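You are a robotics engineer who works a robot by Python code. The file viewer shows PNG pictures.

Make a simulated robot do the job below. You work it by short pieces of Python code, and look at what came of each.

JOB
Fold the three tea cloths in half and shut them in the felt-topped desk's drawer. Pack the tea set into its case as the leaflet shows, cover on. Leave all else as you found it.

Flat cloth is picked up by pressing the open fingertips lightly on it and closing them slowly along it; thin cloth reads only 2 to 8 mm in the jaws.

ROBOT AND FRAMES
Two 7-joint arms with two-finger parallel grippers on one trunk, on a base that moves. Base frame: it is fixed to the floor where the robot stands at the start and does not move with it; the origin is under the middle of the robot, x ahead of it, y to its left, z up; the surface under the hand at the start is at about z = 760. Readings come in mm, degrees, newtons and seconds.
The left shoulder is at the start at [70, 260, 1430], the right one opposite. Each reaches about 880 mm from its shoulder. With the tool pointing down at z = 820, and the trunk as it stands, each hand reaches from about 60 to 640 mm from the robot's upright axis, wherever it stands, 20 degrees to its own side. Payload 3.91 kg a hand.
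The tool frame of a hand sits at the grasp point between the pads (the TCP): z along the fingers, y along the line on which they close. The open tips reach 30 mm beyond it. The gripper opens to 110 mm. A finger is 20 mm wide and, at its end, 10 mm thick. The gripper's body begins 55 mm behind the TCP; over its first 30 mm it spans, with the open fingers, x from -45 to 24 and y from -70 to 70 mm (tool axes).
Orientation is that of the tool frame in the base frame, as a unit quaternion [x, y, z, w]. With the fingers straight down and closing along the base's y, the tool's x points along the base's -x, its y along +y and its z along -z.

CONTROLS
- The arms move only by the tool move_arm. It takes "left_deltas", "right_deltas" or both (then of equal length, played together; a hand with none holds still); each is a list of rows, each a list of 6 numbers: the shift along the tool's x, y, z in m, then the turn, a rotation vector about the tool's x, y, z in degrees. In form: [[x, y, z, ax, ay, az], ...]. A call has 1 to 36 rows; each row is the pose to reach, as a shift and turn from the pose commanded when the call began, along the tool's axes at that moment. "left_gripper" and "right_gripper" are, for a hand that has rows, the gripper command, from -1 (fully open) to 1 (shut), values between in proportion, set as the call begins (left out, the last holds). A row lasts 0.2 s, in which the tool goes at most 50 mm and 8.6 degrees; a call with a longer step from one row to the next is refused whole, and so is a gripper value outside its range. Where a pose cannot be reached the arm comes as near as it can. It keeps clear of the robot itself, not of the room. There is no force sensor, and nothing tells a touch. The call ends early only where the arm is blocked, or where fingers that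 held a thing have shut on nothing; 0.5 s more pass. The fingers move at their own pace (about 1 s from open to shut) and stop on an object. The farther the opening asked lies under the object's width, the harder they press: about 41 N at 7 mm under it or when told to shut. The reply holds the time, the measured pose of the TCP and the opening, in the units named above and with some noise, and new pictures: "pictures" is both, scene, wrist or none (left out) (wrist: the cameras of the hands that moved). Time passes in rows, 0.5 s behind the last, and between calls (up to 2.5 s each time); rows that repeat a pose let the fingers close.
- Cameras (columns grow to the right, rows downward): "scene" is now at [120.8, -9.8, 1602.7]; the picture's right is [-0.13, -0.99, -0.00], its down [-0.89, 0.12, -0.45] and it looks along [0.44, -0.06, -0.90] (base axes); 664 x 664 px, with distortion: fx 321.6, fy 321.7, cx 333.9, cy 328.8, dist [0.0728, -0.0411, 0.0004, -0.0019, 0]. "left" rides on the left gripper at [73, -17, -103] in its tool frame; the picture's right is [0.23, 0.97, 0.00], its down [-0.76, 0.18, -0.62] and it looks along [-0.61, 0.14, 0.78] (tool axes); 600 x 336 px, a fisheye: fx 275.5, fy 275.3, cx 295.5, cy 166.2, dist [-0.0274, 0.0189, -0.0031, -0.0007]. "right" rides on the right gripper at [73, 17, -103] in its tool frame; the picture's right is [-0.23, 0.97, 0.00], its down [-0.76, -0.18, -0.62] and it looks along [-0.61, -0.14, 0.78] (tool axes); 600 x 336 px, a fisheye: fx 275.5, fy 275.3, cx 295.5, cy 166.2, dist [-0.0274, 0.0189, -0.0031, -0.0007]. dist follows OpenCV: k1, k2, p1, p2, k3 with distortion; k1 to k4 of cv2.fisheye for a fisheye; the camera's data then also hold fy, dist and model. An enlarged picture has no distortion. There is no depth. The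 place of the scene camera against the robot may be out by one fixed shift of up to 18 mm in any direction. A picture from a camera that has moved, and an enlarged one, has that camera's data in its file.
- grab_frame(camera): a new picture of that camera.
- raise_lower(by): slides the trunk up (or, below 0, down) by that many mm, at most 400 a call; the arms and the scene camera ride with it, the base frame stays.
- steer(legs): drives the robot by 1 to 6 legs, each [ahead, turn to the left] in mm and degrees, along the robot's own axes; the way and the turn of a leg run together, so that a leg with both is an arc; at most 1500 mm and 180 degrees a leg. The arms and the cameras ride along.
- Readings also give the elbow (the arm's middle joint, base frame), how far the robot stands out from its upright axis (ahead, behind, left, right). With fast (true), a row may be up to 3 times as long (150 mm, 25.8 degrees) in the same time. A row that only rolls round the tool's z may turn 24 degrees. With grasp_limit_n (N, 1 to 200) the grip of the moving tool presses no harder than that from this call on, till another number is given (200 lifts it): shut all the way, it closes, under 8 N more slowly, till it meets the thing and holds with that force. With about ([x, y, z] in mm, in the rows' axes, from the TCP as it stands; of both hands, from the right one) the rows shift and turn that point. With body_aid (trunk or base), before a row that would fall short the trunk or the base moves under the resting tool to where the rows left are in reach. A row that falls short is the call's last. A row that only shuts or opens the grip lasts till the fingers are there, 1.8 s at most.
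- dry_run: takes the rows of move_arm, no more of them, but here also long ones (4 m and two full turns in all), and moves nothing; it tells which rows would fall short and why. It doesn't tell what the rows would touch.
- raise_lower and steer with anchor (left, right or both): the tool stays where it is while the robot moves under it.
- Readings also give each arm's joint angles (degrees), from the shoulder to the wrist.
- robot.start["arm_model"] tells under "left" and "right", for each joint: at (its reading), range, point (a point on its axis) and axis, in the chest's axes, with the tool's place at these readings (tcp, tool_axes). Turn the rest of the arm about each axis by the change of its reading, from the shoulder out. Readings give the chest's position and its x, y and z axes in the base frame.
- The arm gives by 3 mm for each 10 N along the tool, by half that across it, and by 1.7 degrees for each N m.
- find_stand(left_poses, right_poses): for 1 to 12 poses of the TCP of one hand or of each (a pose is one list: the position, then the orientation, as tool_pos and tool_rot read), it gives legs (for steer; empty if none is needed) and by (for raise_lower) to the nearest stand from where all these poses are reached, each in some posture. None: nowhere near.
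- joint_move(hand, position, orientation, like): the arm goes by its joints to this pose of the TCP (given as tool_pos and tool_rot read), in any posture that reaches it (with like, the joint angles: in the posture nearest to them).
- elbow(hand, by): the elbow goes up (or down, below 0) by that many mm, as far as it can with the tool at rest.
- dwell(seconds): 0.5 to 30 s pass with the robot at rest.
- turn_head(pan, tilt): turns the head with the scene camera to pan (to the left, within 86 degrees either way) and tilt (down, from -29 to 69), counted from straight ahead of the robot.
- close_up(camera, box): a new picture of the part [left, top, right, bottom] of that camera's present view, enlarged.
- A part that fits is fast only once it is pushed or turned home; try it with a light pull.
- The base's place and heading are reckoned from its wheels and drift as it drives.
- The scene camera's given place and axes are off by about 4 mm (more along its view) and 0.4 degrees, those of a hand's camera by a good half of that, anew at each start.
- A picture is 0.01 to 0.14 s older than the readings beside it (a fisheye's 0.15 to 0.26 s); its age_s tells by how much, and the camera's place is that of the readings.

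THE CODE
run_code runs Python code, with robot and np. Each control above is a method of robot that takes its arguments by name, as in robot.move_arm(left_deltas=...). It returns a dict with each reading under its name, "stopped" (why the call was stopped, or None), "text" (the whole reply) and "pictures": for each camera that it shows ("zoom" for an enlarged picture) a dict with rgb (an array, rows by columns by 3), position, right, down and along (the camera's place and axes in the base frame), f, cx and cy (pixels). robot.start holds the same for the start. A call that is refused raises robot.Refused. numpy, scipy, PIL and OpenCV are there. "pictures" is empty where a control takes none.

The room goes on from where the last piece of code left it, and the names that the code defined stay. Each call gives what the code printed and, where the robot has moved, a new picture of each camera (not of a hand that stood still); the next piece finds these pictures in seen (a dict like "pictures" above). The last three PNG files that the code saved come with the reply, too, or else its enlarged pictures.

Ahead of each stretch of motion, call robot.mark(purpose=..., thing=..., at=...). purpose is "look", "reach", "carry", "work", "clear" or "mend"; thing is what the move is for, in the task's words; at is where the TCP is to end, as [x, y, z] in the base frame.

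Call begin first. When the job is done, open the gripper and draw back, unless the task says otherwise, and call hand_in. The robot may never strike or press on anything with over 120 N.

Request:
begin()

```text
The code runs in /workdir/runs/start0.
t: 0.0
left_tool_pos: [622.2, 116.0, 1029.3]
left_tool_rot: [0.0, 1.0, 0.0, 0.0]
left_grip_width: 110.1
left_joint angles: [38.8, -9.2, -11.6, 67.4, 0.8, -107.0, 14.0]
left_elbow: [327.0, 193.0, 1158.0]
right_tool_pos: [539.7, -368.6, 1036.6]
right_tool_rot: [0.0, 1.0, 0.0, 0.0]
right_grip_width: 110.1
right_joint angles: [73.4, 43.9, -86.7, 82.5, -80.1, -10.7, 127.3]
right_elbow: [352.0, -500.1, 1348.0]
trunk travel left (down, up): [-940.0, 0.0]
robot x, y, heading: [-0.2, -0.9, 0.4]
stands out: [670.0, 280.0, 320.0, 570.0]
chest position: [0.3, -0.2, 1429.9]
chest axes: [[1.0, 0.0, -0.0002], [0.0, 1.0, 0.0002], [0.0002, -0.0002, 1.0]]
head pan, tilt: [-7.7, 63.5]
at 0 s; pictures: scene, right, left
```

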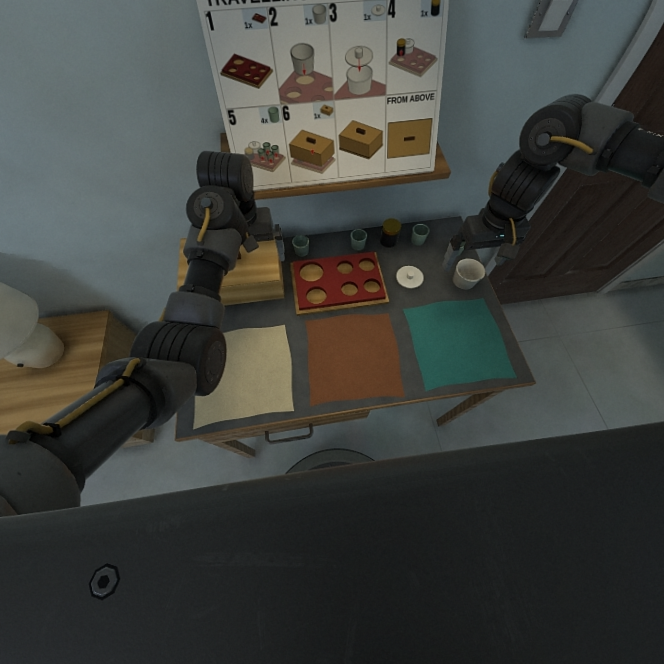

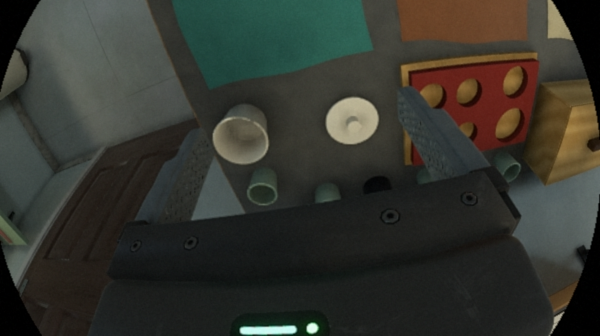

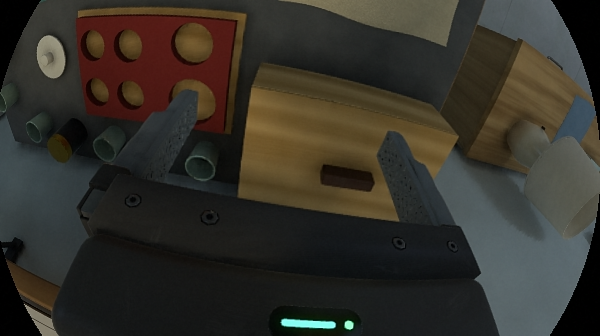

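```python
print(robot.start.keys())
print(robot.start['text'])
for k,v in robot.start['pictures'].items():
    print(k,{a:(b if a!='rgb' else b.shape) for a,b in v.items()})
print(robot.start['arm_model'])
r1=robot.close_up(camera='scene',box=[190,0,460,200])
r2=robot.close_up(camera='scene',box=[270,200,500,330])
r3=robot.close_up(camera='scene',box=[160,190,550,480])
for r in (r1,r2,r3):
    print({a:(b if a!='rgb' else b.shape) for a,b in r['pictures']['zoom'].items()})
print(r3['text'])
```

```text
dict_keys(['stopped', 'text', 't', 'left_tool_pos', 'left_tool_rot', 'left_grip_width', 'left_joint angles', 'left_elbow', 'right_tool_pos', 'right_tool_rot', 'right_grip_width', 'right_joint angles', 'right_elbow', 'trunk travel left (down, up)', 'robot x, y, heading', 'stands out', 'chest position', 'chest axes', 'head pan, tilt', 'pictures', 'arm_model'])
t: 0.0
left_tool_pos: [622.2, 116.0, 1029.3]
left_tool_rot: [0.0, 1.0, 0.0, 0.0]
left_grip_width: 110.1
left_joint angles: [38.8, -9.2, -11.6, 67.4, 0.8, -107.0, 14.0]
left_elbow: [327.0, 193.0, 1158.0]
right_tool_pos: [539.7, -368.6, 1036.6]
right_tool_rot: [0.0, 1.0, 0.0, 0.0]
right_grip_width: 110.1
right_joint angles: [73.4, 43.9, -86.7, 82.5, -80.1, -10.7, 127.3]
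right_elbow: [352.0, -500.1, 1348.0]
trunk travel left (down, up): [-940.0, 0.0]
robot x, y, heading: [-0.2, -0.9, 0.4]
stands out: [670.0, 280.0, 320.0, 570.0]
chest position: [0.3, -0.2, 1429.9]
chest axes: [[1.0, 0.0, -0.0002], [0.0, 1.0, 0.0002], [0.0002, -0.0002, 1.0]]
head pan, tilt: [-7.7, 63.5]
scene {'position': array([ 120.8,   -9.8, 1602.7]), 'right': array([-1.348e-01, -9.909e-01, -1.000e-04]), 'down': array([-0.8869,  0.1207, -0.4459]), 'along': array([ 0.4419, -0.06  , -0.8951]), 'f': 321.6, 'cx': 333.9, 'cy': 328.8, 'fy': 321.7, 'dist': array([ 0.0728, -0.0411,  0.0004, -0.0019,  0.    ]), 'model': 'radial', 'age_s': 0.094, 'rgb': (664, 664, 3)}
right {'position': array([ 467.1, -351.7, 1139.9]), 'right': array([0.2274, 0.9738, 0.0016]), 'down': array([ 0.7611, -0.1788,  0.6235]), 'along': array([ 0.6075, -0.1405, -0.7818]), 'f': 275.5, 'cx': 295.5, 'cy': 166.2, 'fy': 275.3, 'dist': array([-0.0274,  0.0189, -0.0031, -0.0007]), 'model': 'fisheye', 'age_s': 0.162, 'rgb': (336, 600, 3)}
left {'position': array([ 548.4,   99.6, 1132. ]), 'right': array([-2.264e-01,  9.740e-01,  9.000e-04]), 'down': array([0.7616, 0.1764, 0.6235]), 'along': array([ 0.6072,  0.1419, -0.7818]), 'f': 275.5, 'cx': 295.5, 'cy': 166.2, 'fy': 275.3, 'dist': array([-0.0274,  0.0189, -0.0031, -0.0007]), 'model': 'fisheye', 'age_s': 0.169, 'rgb': (336, 600, 3)}
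{'left': {'at': [38.75, -9.21, -11.65, 67.37, 0.82, -107.03, 14.02], 'range': [[-66.0, 170.0], [-23.0, 147.0], [-147.0, 147.0], [2.0, 144.0], [-84.0, 84.0], [-115.0, 115.0], [-172.0, 172.0]], 'point': [[69.7, 188.0, 0.1], [69.7, 260.4, 0.0], [139.9, 242.2, -87.3], [326.6, 193.6, -271.4], [549.9, 134.4, -233.0], [621.8, 116.4, -210.3], [621.8, 116.4, -265.3]], 'axis': [[0.0, -1.0, 0.0002], [0.7798, 0.0001, 0.6261], [-0.618, 0.1603, 0.7697], [-0.2556, -0.9668, -0.0039], [-0.2843, 0.0713, 0.9561], [-0.2424, -0.9702, 0.0002], [-0.0001, 0.0003, 1.0]], 'slides': [False, False, False, False, False, False, False], 'tcp': [621.8, 116.4, -400.3], 'tool_axes': [[-1.0, 0.0002, -0.0001], [0.0002, 1.0, -0.0003], [0.0001, -0.0003, -1.0]]}, 'right': {'at': [73.42, 43.93, -86.73, 82.55, -80.09, -10.67, 127.33], 'range': [[-66.0, 170.0], [-23.0, 147.0], [-147.0, 147.0], [2.0, 144.0], [-84.0, 84.0], [-115.0, 115.0], [-172.0, 172.0]], 'point': [[69.7, -187.6, 0.1], [69.7, -259.9, 0.1], [148.1, -338.7, -23.2], [352.0, -500.2, -82.0], [547.8, -379.8, -126.7], [539.2, -368.4, -202.9], [539.2, -368.4, -257.9]], 'axis': [[0.0, -1.0, 0.0002], [-0.2851, -0.0002, -0.9585], [0.6903, -0.6938, -0.2052], [0.2467, -0.041, 0.9682], [0.5962, -0.7812, -0.1849], [0.795, 0.6066, 0.0009], [0.0008, 0.0003, -1.0]], 'slides': [False, False, False, False, False, False, False], 'tcp': [539.3, -368.3, -392.9], 'tool_axes': [[-1.0, -0.0002, -0.0008], [-0.0002, 1.0, 0.0003], [0.0008, 0.0003, -1.0]]}}
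{'position': array([ 120.8,   -9.8, 1602.7]), 'right': array([-1.348e-01, -9.909e-01, -1.000e-04]), 'down': array([-0.8869,  0.1207, -0.4459]), 'along': array([ 0.4419, -0.06  , -0.8951]), 'f': 806.1, 'cx': 352.5, 'cy': 891.1, 'age_s': 0.094, 'rgb': (664, 664, 3)}
{'position': array([ 120.8,   -9.8, 1602.7]), 'right': array([-1.348e-01, -9.909e-01, -1.000e-04]), 'down': array([-0.8869,  0.1207, -0.4459]), 'along': array([ 0.4419, -0.06  , -0.8951]), 'f': 938.1, 'cx': 185.7, 'cy': 515.9, 'age_s': 0.094, 'rgb': (664, 664, 3)}
{'position': array([ 120.8,   -9.8, 1602.7]), 'right': array([-1.348e-01, -9.909e-01, -1.000e-04]), 'down': array([-0.8869,  0.1207, -0.4459]), 'along': array([ 0.4419, -0.06  , -0.8951]), 'f': 558.6, 'cx': 296.0, 'cy': 321.6, 'age_s': 0.094, 'rgb': (664, 664, 3)}
1.74 times; it has an f, cx and cy of its own
at 0 s; pictures: 002_zoom.png, 003_zoom.png, 004_zoom.png
```

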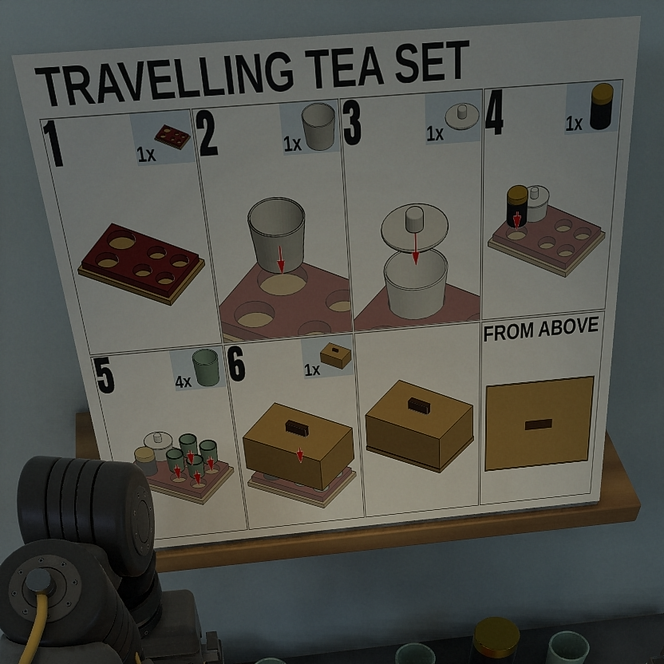

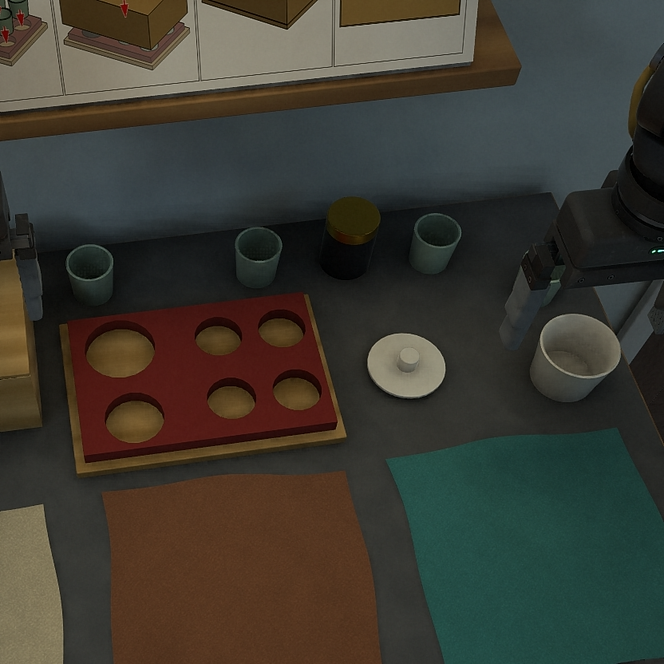

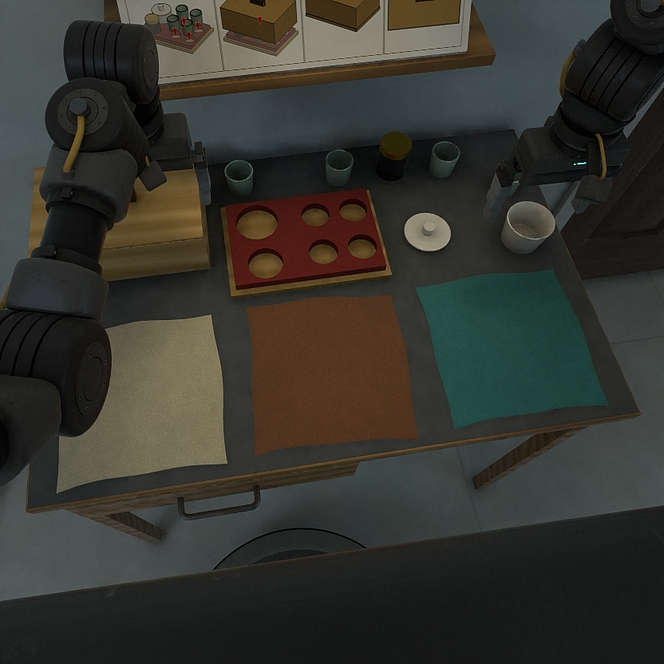

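```python
import cv2, os
from PIL import Image
from scipy.spatial.transform import Rotation as Rot
np.set_printoptions(precision=1,suppress=True,linewidth=160)
def ray(p,u,v):
    x=(u-p['cx'])/p['f']; y=(v-p['cy'])/p.get('fy',p['f'])
    m=p.get('model')
    if m=='fisheye':
        k=p['dist']; rd=np.hypot(x,y); th=rd
        for _ in range(30):
            th=rd/(1+k[0]*th**2+k[1]*th**4+k[2]*th**6+k[3]*th**8)
        s=np.sin(th)/max(rd,1e-9); c=np.array([x*s,y*s,np.cos(th)])
    elif m=='radial':
        pt=cv2.undistortPoints(np.array([[[x,y]]],float),np.eye(3),np.array(p['dist'],float))[0,0]
        c=np.array([pt[0],pt[1],1.])
    else: c=np.array([x,y,1.])
    d=c[0]*np.array(p['right'])+c[1]*np.array(p['down'])+c[2]*np.array(p['along'])
    return d/np.linalg.norm(d)
def onz(p,u,v,z):
    d=ray(p,u,v); o=np.array(p['position'],float); return o+d*(z-o[2])/d[2]
def proj(p,X):
    X=np.atleast_2d(np.array(X,float))-np.array(p['position'])
    c=np.stack([X@np.array(p['right']),X@np.array(p['down']),X@np.array(p['along'])],1)
    m=p.get('model')
    if m=='fisheye':
        k=p['dist']; r=np.hypot(c[:,0],c[:,1]); th=np.arctan2(r,c[:,2])
        td=th*(1+k[0]*th**2+k[1]*th**4+k[2]*th**6+k[3]*th**8)
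        x=c[:,0]/np.maximum(r,1e-9)*td; y=c[:,1]/np.maximum(r,1e-9)*td
    elif m=='radial':
        k1,k2,p1,p2,k3=p['dist']; a=c[:,0]/c[:,2]; b=c[:,1]/c[:,2]; r2=a*a+b*b
        f=1+k1*r2+k2*r2**2+k3*r2**3
        x=a*f+2*p1*a*b+p2*(r2+2*a*a); y=b*f+p1*(r2+2*b*b)+2*p2*a*b
    else: x=c[:,0]/c[:,2]; y=c[:,1]/c[:,2]
    return np.stack([x*p['f']+p['cx'],y*p.get('fy',p['f'])+p['cy']],1)
def tri(obs):
    A=np.zeros((3,3)); b=np.zeros(3); L=[]
    for p,u,v in obs:
        d=ray(p,u,v); o=np.array(p['position'],float); M=np.eye(3)-np.outer(d,d); A+=M; b+=M@o; L.append((M,o))
    X=np.linalg.solve(A,b)
    return X,[round(float(np.linalg.norm(M@(X-o))),1) for M,o in L]
def zoom(cam,box):
    return robot.close_up(camera=cam,box=box)['pictures']['zoom']
def save(name,img,gain=1.0):
    a=img['rgb'] if isinstance(img,dict) else img
    Image.fromarray(np.clip(a.astype(float)*gain,0,255).astype(np.uint8)).save(name)
S0=robot.start['pictures']
za=zoom('scene',[205,0,325,120]); zb=zoom('scene',[320,0,440,120]); zc=zoom('scene',[225,90,345,210])
save('a.png',za,1.5);save('b.png',zb,1.5);save('c.png',zc,1.5)
```

```text
at 0 s; pictures: a.png, b.png, c.png
```

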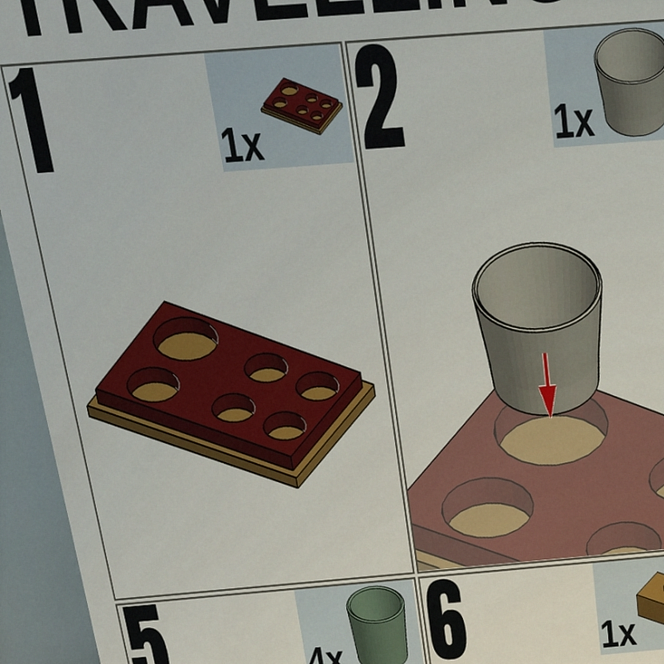

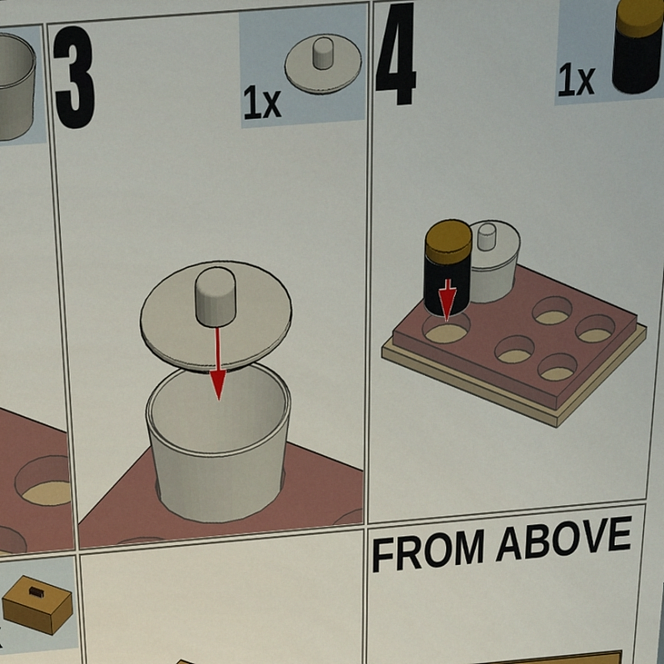

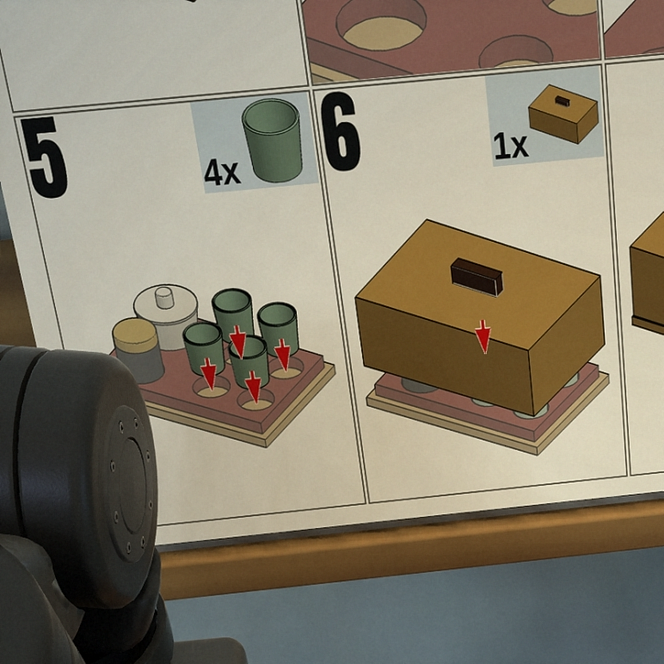

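```python
zA=zoom('scene',[165,300,325,460]); zB=zoom('scene',[290,290,430,430]); zC=zoom('scene',[390,270,550,430])
save('a.png',zA,1.6);save('b.png',zB,1.6);save('c.png',zC,1.6)
```

```text
at 0 s; pictures: a.png, b.png, c.png
```

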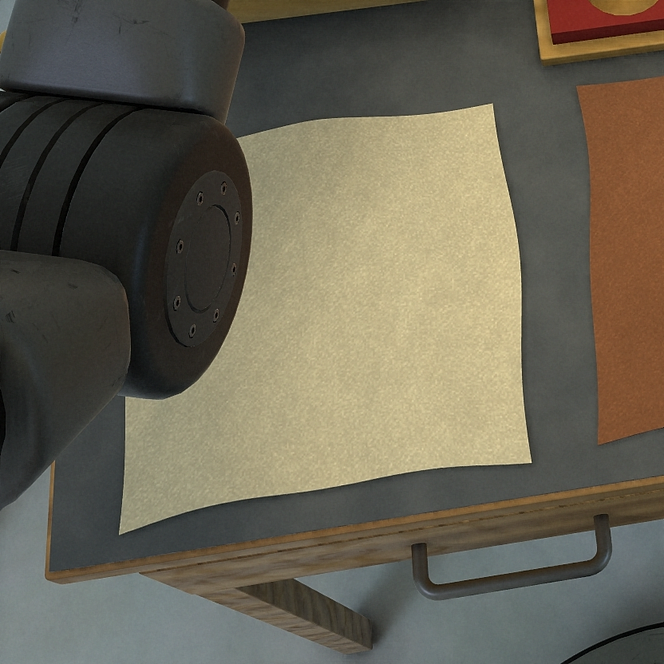

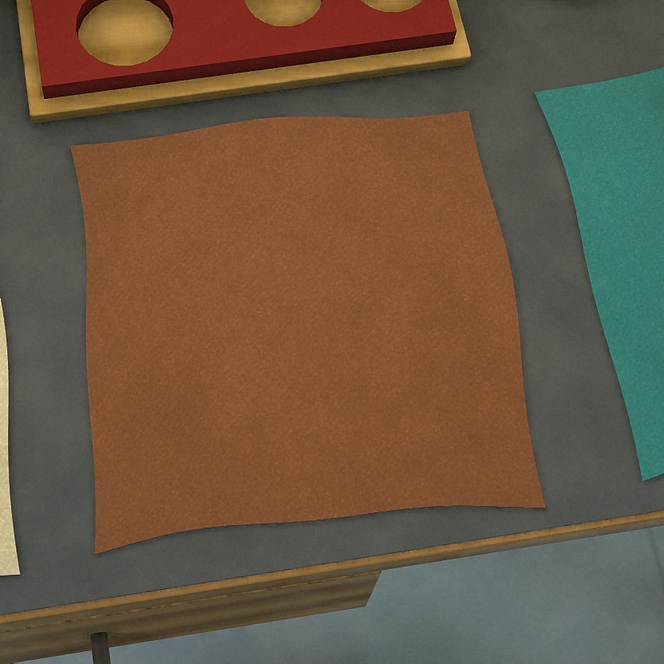

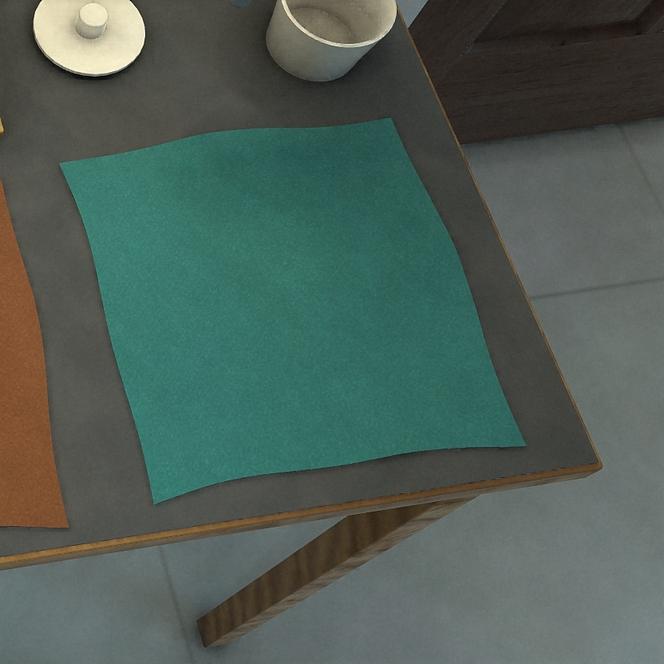

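```python
Z=760
print('cream',[onz(zA,*q,Z) for q in [(493,104),(531,463),(119,535),(124,400),(240,138)]])
print('rust',[onz(zB,*q,Z) for q in [(71,146),(469,112),(545,508),(96,553)]])
print('teal',[onz(zC,*q,Z) for q in [(60,163),(391,118),(526,446),(155,504)]])
print('desk',onz(zA,46,577,Z),onz(zC,602,466,Z),onz(zC,397,0,Z))
z2=r2['pictures']['zoom']
print('desk back',onz(z2,553,193,Z),onz(z2,40,251,Z))
for z in (740,720,700,680,660):
    print(z,'handle',onz(zA,418,547,z),onz(zA,602,517,z),onz(zA,450,592,z),onz(zA,580,569,z),'front',onz(zB,365,606,z),onz(zB,381,572,z))
zD=zoom('scene',[190,380,390,500]); save('a.png',zD,2.2)
for c,n in (('left','b.png'),('right','c.png')):
    save(n,cv2.resize(S0[c]['rgb'],None,fx=2,fy=2,interpolation=cv2.INTER_CUBIC),1.6)
```

```text
cream [array([569. ,  74.3, 760. ]), array([315.7,  67.9, 760. ]), array([306.1, 318.7, 760. ]), array([389.9, 320.1, 760. ]), array([566.2, 250.1, 760. ])]
rust [array([575.3,  14.7, 760. ]), array([ 565.6, -235.9,  760. ]), array([ 312.8, -224.8,  760. ]), array([321.6,  25.2, 760. ])]
teal [array([ 574. , -280.6,  760. ]), array([ 578.5, -530.4,  760. ]), array([ 325.3, -532.9,  760. ]), array([ 320.3, -283.3,  760. ])]
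desk [287.3 360.6 760. ] [ 305.7 -576.5  760. ] [ 680.5 -571.   760. ]
desk back [ 909.8 -566.   760. ] [902.3  55.7 760. ]
740 handle [278.3 143.1 740. ] [281.   28.6 740. ] [249.2 124.9 740. ] [251.9  45.2 740. ] front [ 277.1 -118.5  740. ] [ 294.3 -130.7  740. ]
720 handle [282.  146.6 720. ] [284.7  29.5 720. ] [252.1 128.  720. ] [254.9  46.4 720. ] front [ 280.8 -121.   720. ] [ 298.3 -133.5  720. ]
700 handle [285.6 150.1 700. ] [288.4  30.3 700. ] [255.1 131.1 700. ] [257.9  47.7 700. ] front [ 284.4 -123.5  700. ] [ 302.4 -136.3  700. ]
680 handle [289.3 153.7 680. ] [292.1  31.2 680. ] [258.1 134.3 680. ] [261.  49. 680.] front [ 288. -126.  680.] [ 306.4 -139.1  680. ]
660 handle [292.9 157.2 660. ] [295.8  32.1 660. ] [261.1 137.4 660. ] [264.   50.2 660. ] front [ 291.6 -128.6  660. ] [ 310.4 -141.9  660. ]
at 0 s; pictures: a.png, b.png, c.png
```

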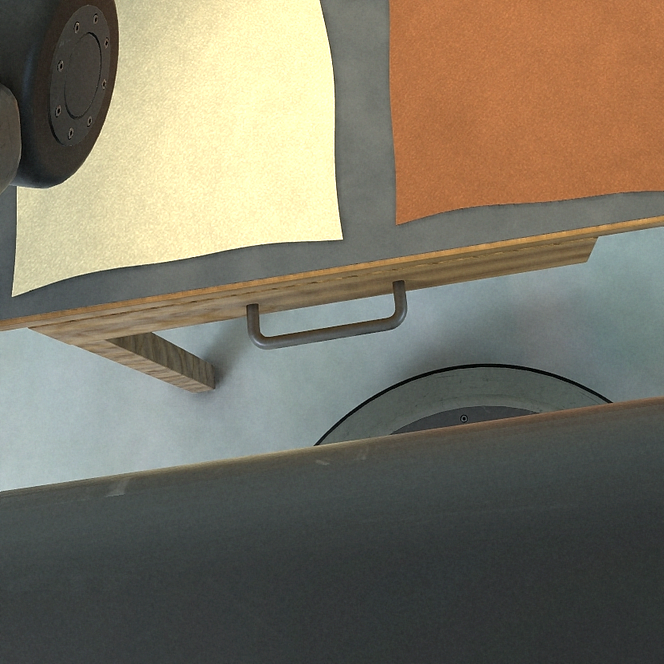

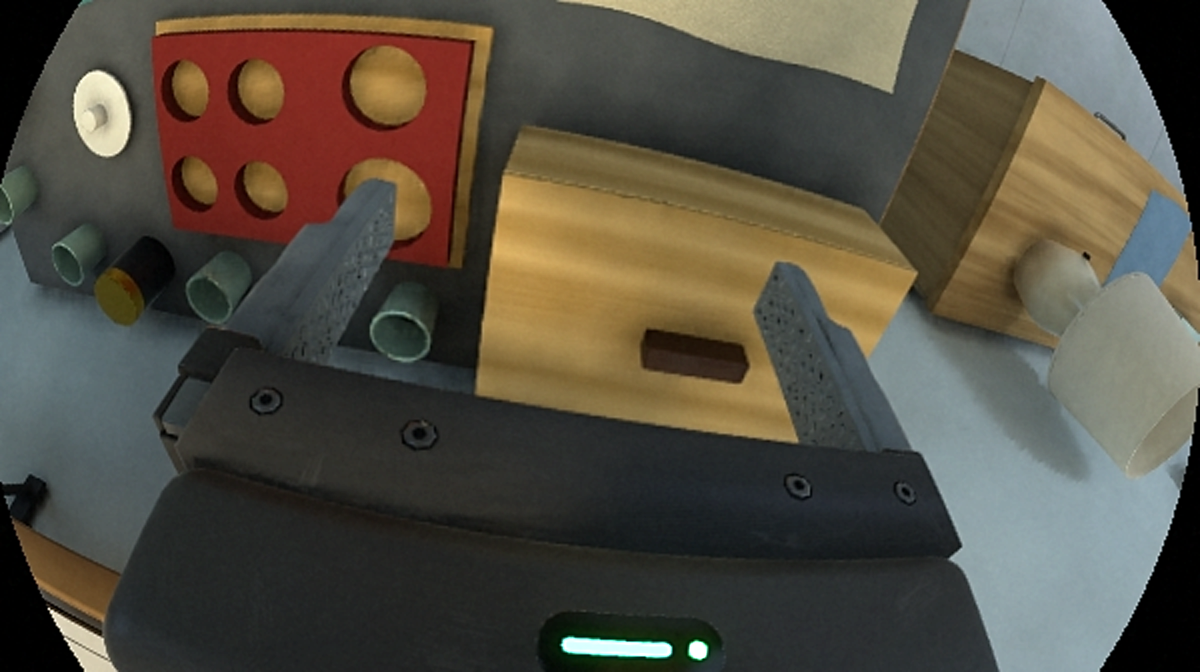

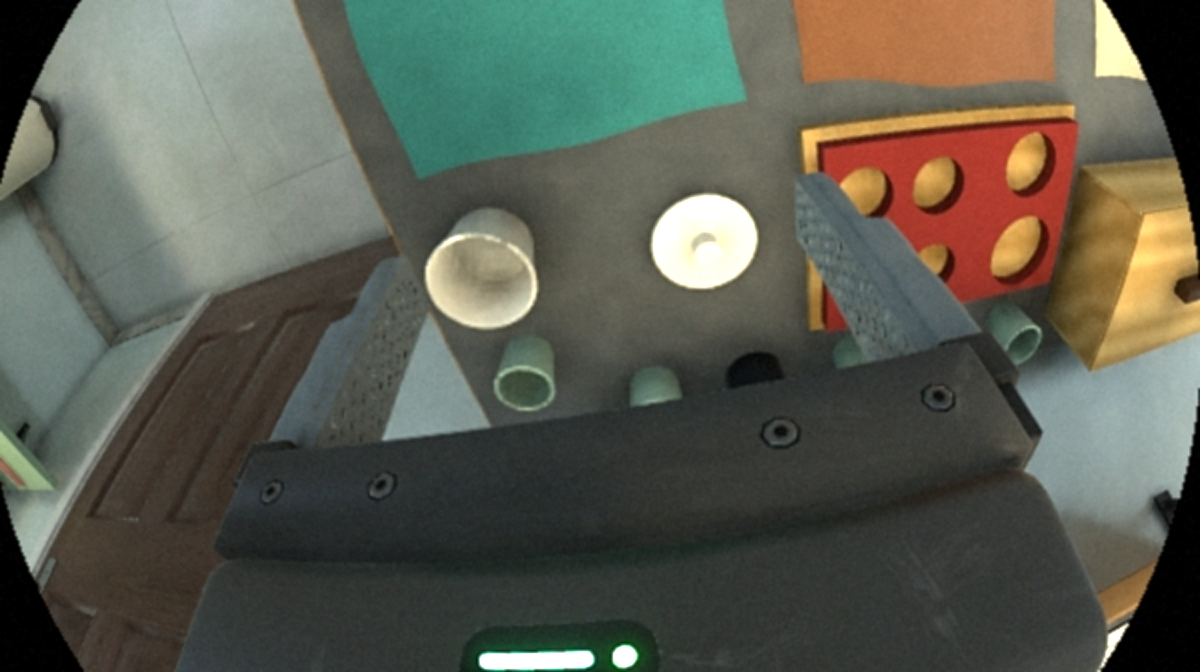

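```python
zL=zoom('left',[60,0,260,150]); zR=zoom('right',[390,30,560,180]); zT=zoom('scene',[280,225,400,325])
save('a.png',zL,1.6);save('b.png',zR,1.6);save('c.png',zT,1.6)
for z in (zL,zR,zT): print({a:(b if a!='rgb' else b.shape) for a,b in z.items()})
```

```text
{'position': array([ 548.4,   99.6, 1132. ]), 'right': array([-0.2,  1. ,  0. ]), 'down': array([0.8, 0.2, 0.6]), 'along': array([ 0.6,  0.1, -0.8]), 'f': 452.2, 'cx': 658.5, 'cy': 545.9, 'age_s': 0.169, 'rgb': (600, 600, 3)}
{'position': array([ 467.1, -351.7, 1139.9]), 'right': array([0.2, 1. , 0. ]), 'down': array([ 0.8, -0.2,  0.6]), 'along': array([ 0.6, -0.1, -0.8]), 'f': 440.9, 'cx': -158.3, 'cy': 478.3, 'age_s': 0.162, 'rgb': (600, 600, 3)}
{'position': array([ 120.8,   -9.8, 1602.7]), 'right': array([-0.1, -1. , -0. ]), 'down': array([-0.9,  0.1, -0.4]), 'along': array([ 0.4, -0.1, -0.9]), 'f': 1783.4, 'cx': 298.0, 'cy': 628.2, 'age_s': 0.094, 'rgb': (664, 664, 3)}
at 0 s; pictures: a.png, b.png, c.png
```

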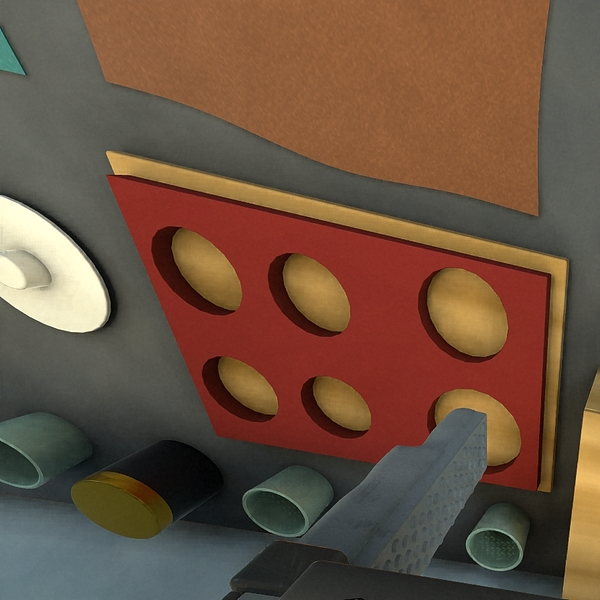

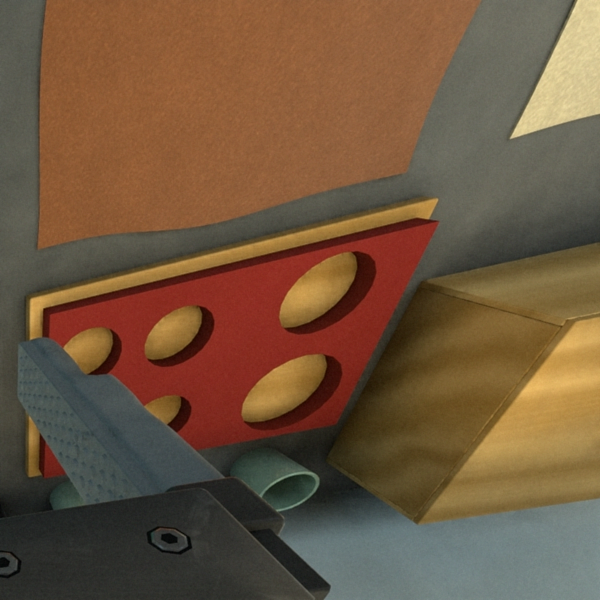

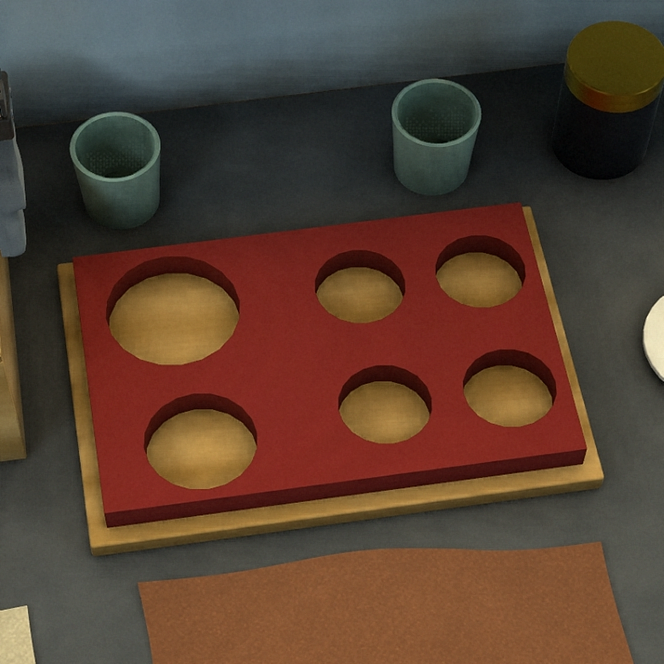

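```python
F={'rustFL':[(zL,538,215),(zR,409,173),(zT,138,583)],
'rustFR':[(zL,106,82),(zR,38,249),(zT,600,543)],
'redNL':[(zL,550,276),(zR,438,221),(zT,105,513)],
'redNR':[(zL,106,175),(zR,48,316),(zT,587,448)],
'redFL':[(zL,537,490),(zR,336,423),(zT,73,257)],
'redFR':[(zL,216,435),(zR,45,478),(zT,521,203)],
'brdNL':[(zL,568,260),(zR,438,199),(zT,90,549)],
'brdNR':[(zL,107,152),(zR,28,298),(zT,604,478)],
}
for k,o in F.items():
    X,e=tri(o[:2]); X3,e3=tri(o)
    print(k,X,e,'|',X3,e3,'| scene at z',onz(*o[2],X[2]), onz(*o[2],X[2])-X)
```

```text
rustFL [581.1  27.1 768.7] [0.3, 0.3] | [578.2  22.2 767. ] [5.4, 5.3, 9.6] | scene at z [570.4  14.6 768.7] [-10.6 -12.6   0. ]
rustFR [ 574.6 -219.8  762.1] [0.5, 0.5] | [ 571.7 -226.2  760.2] [5.0, 7.1, 10.6] | scene at z [ 564.7 -234.5  762.1] [ -9.9 -14.7   0. ]
redNL [610.6  40.9 789.3] [0.8, 0.8] | [608.2  35.2 789.4] [6.0, 4.3, 9.0] | scene at z [603.2  27.2 789.3] [ -7.4 -13.7   0. ]
redNR [ 618.  -218.6  787. ] [0.5, 0.5] | [ 615.5 -224.9  786. ] [4.9, 6.6, 10.0] | scene at z [ 609.9 -233.2  787. ] [ -8.1 -14.5   0. ]
redFL [777.2  43.2 791.4] [1.1, 1.1] | [773.8  37.7 793.2] [6.1, 2.8, 7.8] | scene at z [771.6  30.5 791.4] [ -5.6 -12.7   0. ]
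redFR [ 784.4 -213.6  789.9] [1.1, 1.1] | [ 781.7 -219.6  789.9] [6.0, 6.0, 10.6] | scene at z [ 776.7 -228.9  789.9] [ -7.8 -15.3  -0. ]
brdNL [601.   49.5 774.6] [0.7, 0.7] | [598.4  44.8 773.3] [5.1, 4.9, 8.9] | scene at z [591.   37.7 774.6] [-10.  -11.8   0. ]
brdNR [ 608.1 -228.6  769. ] [0.5, 0.5] | [ 605.8 -234.8  768. ] [5.1, 6.4, 10.0] | scene at z [ 600.5 -243.3  769. ] [ -7.6 -14.7   0. ]
at 0 s; pictures: none, as the robot has not moved
```

```python
zF=zoom('scene',[425,195,535,305]); zG=zoom('scene',[170,150,310,290]); zH=zoom('scene',[380,120,500,240])
save('a.png',zF,2.2);save('b.png',zG,2.2);save('c.png',zH,2.0)
```

```text
at 0 s; pictures: a.png, b.png, c.png
```

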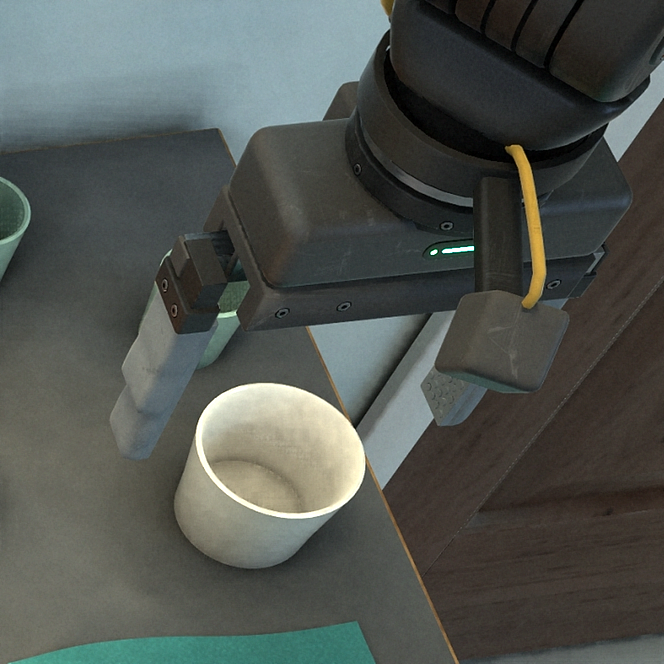

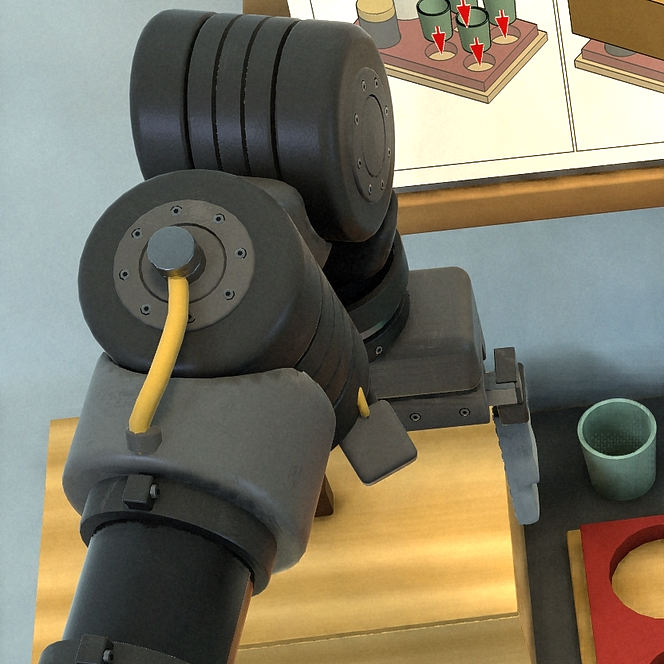

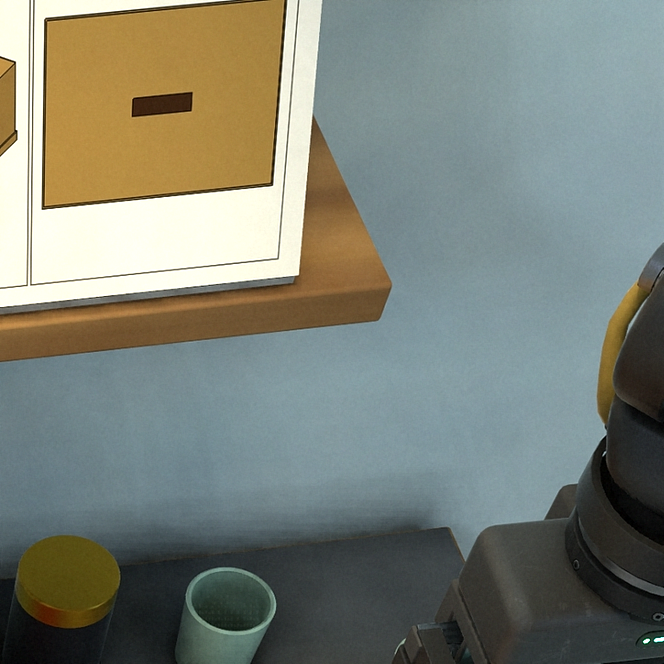

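```python
print([onz(zF,*q,1006.6) for q in [(122,456),(148,459),(438,425),(459,424)]],' expect x 529.7, y -303.6 -313.6 -423.6 -433.6')
print([onz(zG,*q,999.3) for q in [(523,523),(538,521)]],' expect x 612.2, y 61, 51')
SH=np.array([8.,13.,0.])
def fix(p):
    q=dict(p); q['position']=np.array(p['position'])+SH; return q
for z in (1000,1050,1100,1150,1200):
    print(z,'shelf front bottom',onz(fix(zH),380,319,z),onz(fix(zH),0,360,z),'top',onz(fix(zH),391,281,z),onz(fix(zH),314,116,z),onz(fix(zG),390,234,z))
    print('   left cam',onz(S0['left'],0,262,z),onz(S0['left'],57,299,z),'right cam',onz(S0['right'],550,305,z),onz(S0['right'],578,284,z))
```

```text
[array([ 526. , -315.8, 1006.6]), array([ 523.3, -325. , 1006.6]), array([ 523.8, -437.2, 1006.6]), array([ 523.2, -445.1, 1006.6])]  expect x 529.7, y -303.6 -313.6 -423.6 -433.6
[array([609.6,  47.6, 999.3]), array([609.8,  40.3, 999.3])]  expect x 612.2, y 61, 51
1000 shelf front bottom [ 830.2 -401.8 1000. ] [ 827.1 -214.2 1000. ] top [ 855.6 -415.  1000. ] [ 983.6 -412.2 1000. ] [ 821.5  119.5 1000. ]
   left cam [1127.5 -542.4 1000. ] [1193.3 -355.7 1000. ] right cam [1419.6  379.9 1000. ] [1308.6  457.5 1000. ]
1050 shelf front bottom [ 772.  -368.2 1050. ] [ 769.2 -196.2 1050. ] top [ 795.3 -380.3 1050. ] [ 912.7 -377.8 1050. ] [ 764.1  109.9 1050. ]
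   left cam [ 908.1 -299.2 1050. ] [ 949.  -183.2 1050. ] right cam [1079.2  118.4 1050. ] [1007.8  168.3 1050. ]
1100 shelf front bottom [ 713.8 -334.6 1100. ] [ 711.3 -178.1 1100. ] top [ 735.  -345.6 1100. ] [ 841.8 -343.3 1100. ] [ 706.6  100.2 1100. ]
   left cam [ 688.8  -56.  1100. ] [ 704.7  -10.8 1100. ] right cam [ 738.8 -143.  1100. ] [ 707.1 -120.9 1100. ]
1150 shelf front bottom [ 655.6 -301.  1150. ] [ 653.3 -160.1 1150. ] top [ 674.7 -310.9 1150. ] [ 770.8 -308.8 1150. ] [ 649.1   90.6 1150. ]
   left cam [ 469.4  187.1 1150. ] [ 460.5  161.7 1150. ] right cam [ 398.3 -404.5 1150. ] [ 406.3 -410.1 1150. ]
1200 shelf front bottom [ 597.4 -267.4 1200. ] [ 595.4 -142.1 1200. ] top [ 614.4 -276.2 1200. ] [ 699.9 -274.4 1200. ] [ 591.7   80.9 1200. ]
   left cam [ 250.1  430.3 1200. ] [ 216.2  334.1 1200. ] right cam [  57.9 -666.  1200. ] [ 105.6 -699.3 1200. ]
at 0 s; pictures: none, as the robot has not moved
```

```python
zI=zoom('left',[0,226,110,336]); zJ=zoom('right',[490,226,600,336]); zK=zoom('scene',[200,100,300,200])
save('a.png',zI,2.2);save('b.png',zJ,2.2);save('c.png',zK,2.0)
```

```text
at 0 s; pictures: a.png, b.png, c.png
```

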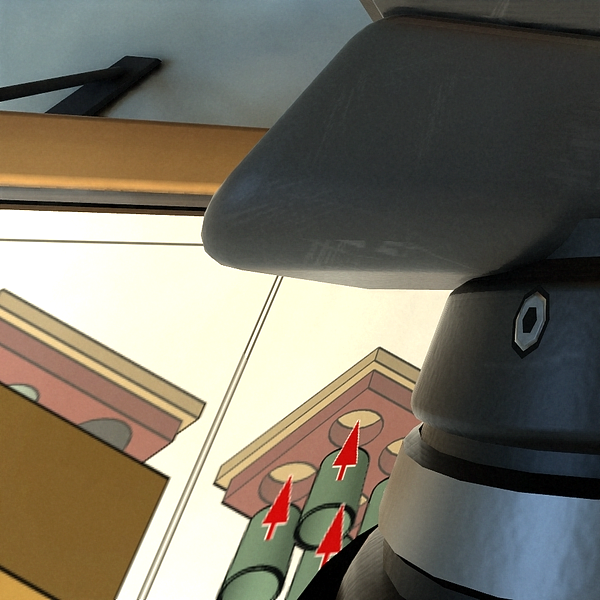

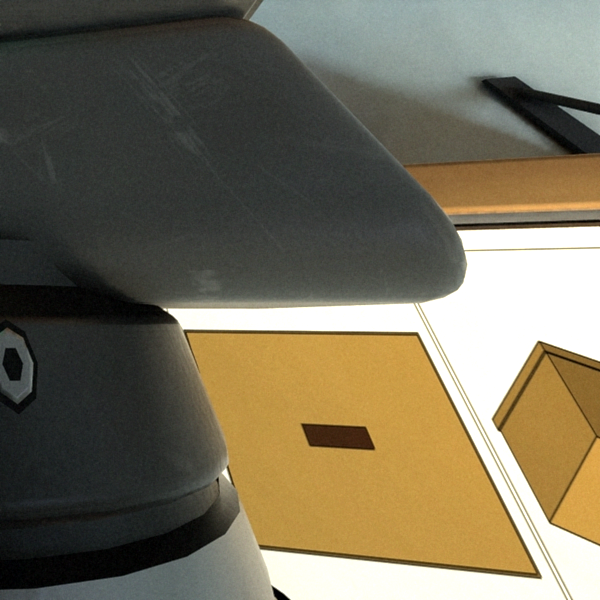

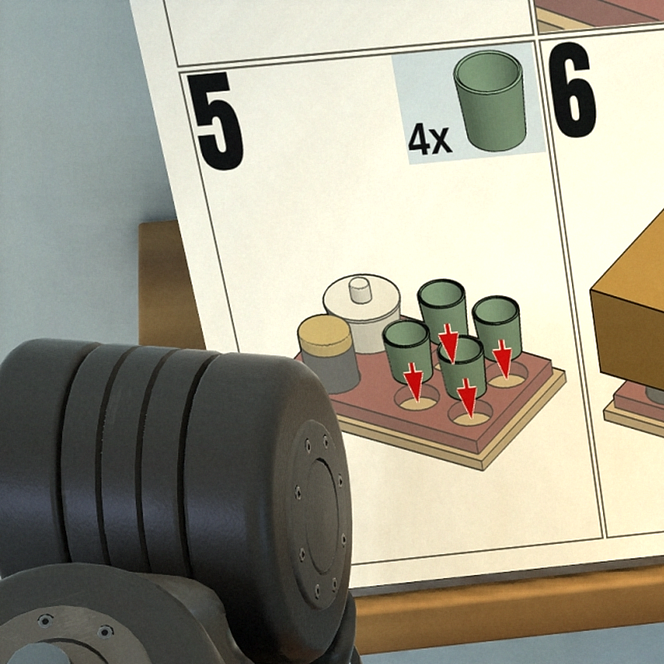

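```python
SH=np.array([6.,12.,0.])
def plane(p,a,b):
    n=np.cross(ray(p,*a),ray(p,*b)); n/=np.linalg.norm(n); return n,n@np.array(p['position'])
def line2(pl,ys=(-300,100)):
    out=[]
    for y in ys:
        A=np.array([[n[0],n[2]] for n,d in pl]); b=np.array([d-n[1]*y for n,d in pl])
        s=np.linalg.lstsq(A,b,rcond=None)[0]; out.append((round(s[0]),y,round(s[1])))
    return out
pS=plane(fix(r1['pictures']['zoom']),(634,520),(160,571))
print('bottom edge',line2([pS,plane(zI,(0,111),(265,128))]),line2([pS,plane(zJ,(405,165),(600,154))]))
pS2=plane(fix(r1['pictures']['zoom']),(639,503),(160,555))
print('top edge',line2([pS2,plane(zI,(0,176),(220,186))]),line2([pS2,plane(zJ,(440,208),(600,203))]))
def onx(p,u,v,x):
    d=ray(p,u,v); o=np.array(p['position'],float); return o+d*(x-o[0])/d[0]
for x in (915,930): print('brackets',onx(zI,143,58,x),onx(zJ,498,77,x))
print('shelf back left',onz(fix(zK),140,223,1122))
print('leaflet corner',tri([(fix(zH),273,184),(zJ,187,331)]),tri([(fix(zH),43,208),(zJ,417,333)]),tri([(fix(zH),46,18),(zJ,540,577)]))
AM=robot.start['arm_model']
def fk(side,q,full=False):
    m=AM[side]; R=np.eye(3); t=np.zeros(3); pts=[]; axs=[]
    for i in range(7):
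        a=np.array(m['axis'][i]); a=a/np.linalg.norm(a); p=np.array(m['point'][i])
        pts.append(R@p+t); axs.append(R@a)
        Ri=Rot.from_rotvec(a*np.radians(q[i]-m['at'][i])).as_matrix()
        t=t+R@(p-Ri@p); R=R@Ri
    P=R@np.array(m['tcp'])+t; Rt=R@np.array(m['tool_axes']).T
    return (P,Rt,np.array(pts),np.array(axs)) if full else (P,Rt)
for s in ('left','right'):
    print(s,fk(s,[0,0,0,0,0,0,0],True))
```

```text
bottom edge [(726, -300, 1088), (721, 100, 1087)] [(720, -300, 1093), (711, 100, 1095)]
top edge [(728, -300, 1104), (720, 100, 1104)] [(723, -300, 1108), (710, 100, 1113)]
brackets [ 915.  -294.2  993.4] [915.  138.5 994.4]
brackets [ 930.  -310.3  987.8] [930.  154.9 989.5]
shelf back left [ 900.1  161.  1122. ]
leaflet corner (array([ 735.4, -284.1, 1145.9]), [1.5, 1.5]) (array([ 734.6, -194.6, 1145.7]), [0.7, 0.7]) (array([ 765.6, -194.1, 1198.8]), [0.9, 0.9])
left (array([  69.8,  260.1, -878. ]), array([[-1.,  0.,  0.],
       [ 0.,  1., -0.],
       [-0., -0., -1.]]), array([[  69.7,  188. ,    0.1],
       [  69.6,  260.4,    0. ],
       [  69.7,  260.4, -113.5],
       [ 100.8,  260.3, -378.3],
       [  69.8,  260.2, -610.5],
       [  69.8,  260.2, -688. ],
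       [  69.8,  260.2, -743. ]]), array([[ 0., -1.,  0.],
       [ 1., -0.,  0.],
       [-0.,  0.,  1.],
       [ 0., -1.,  0.],
       [ 1.,  0.,  0.],
       [-0., -1.,  0.],
       [-0.,  0.,  1.]]))
right (array([  69.8, -260. , -878. ]), array([[-1., -0.,  0.],
       [-0.,  1., -0.],
       [-0., -0., -1.]]), array([[  69.7, -187.6,    0.1],
       [  69.7, -259.9,    0.1],
       [  69.7, -259.9, -113.5],
       [ 100.8, -259.9, -378.3],
       [  69.8, -260.1, -610.4],
       [  69.8, -260.1, -688. ],
       [  69.8, -260. , -743. ]]), array([[ 0., -1.,  0.],
       [-1., -0., -0.],
       [ 0., -0., -1.],
       [-0., -1.,  0.],
       [-1., -0., -0.],
       [ 0., -1.,  0.],
       [ 0., -0., -1.]]))
at 0 s; pictures: none, as the robot has not moved
```

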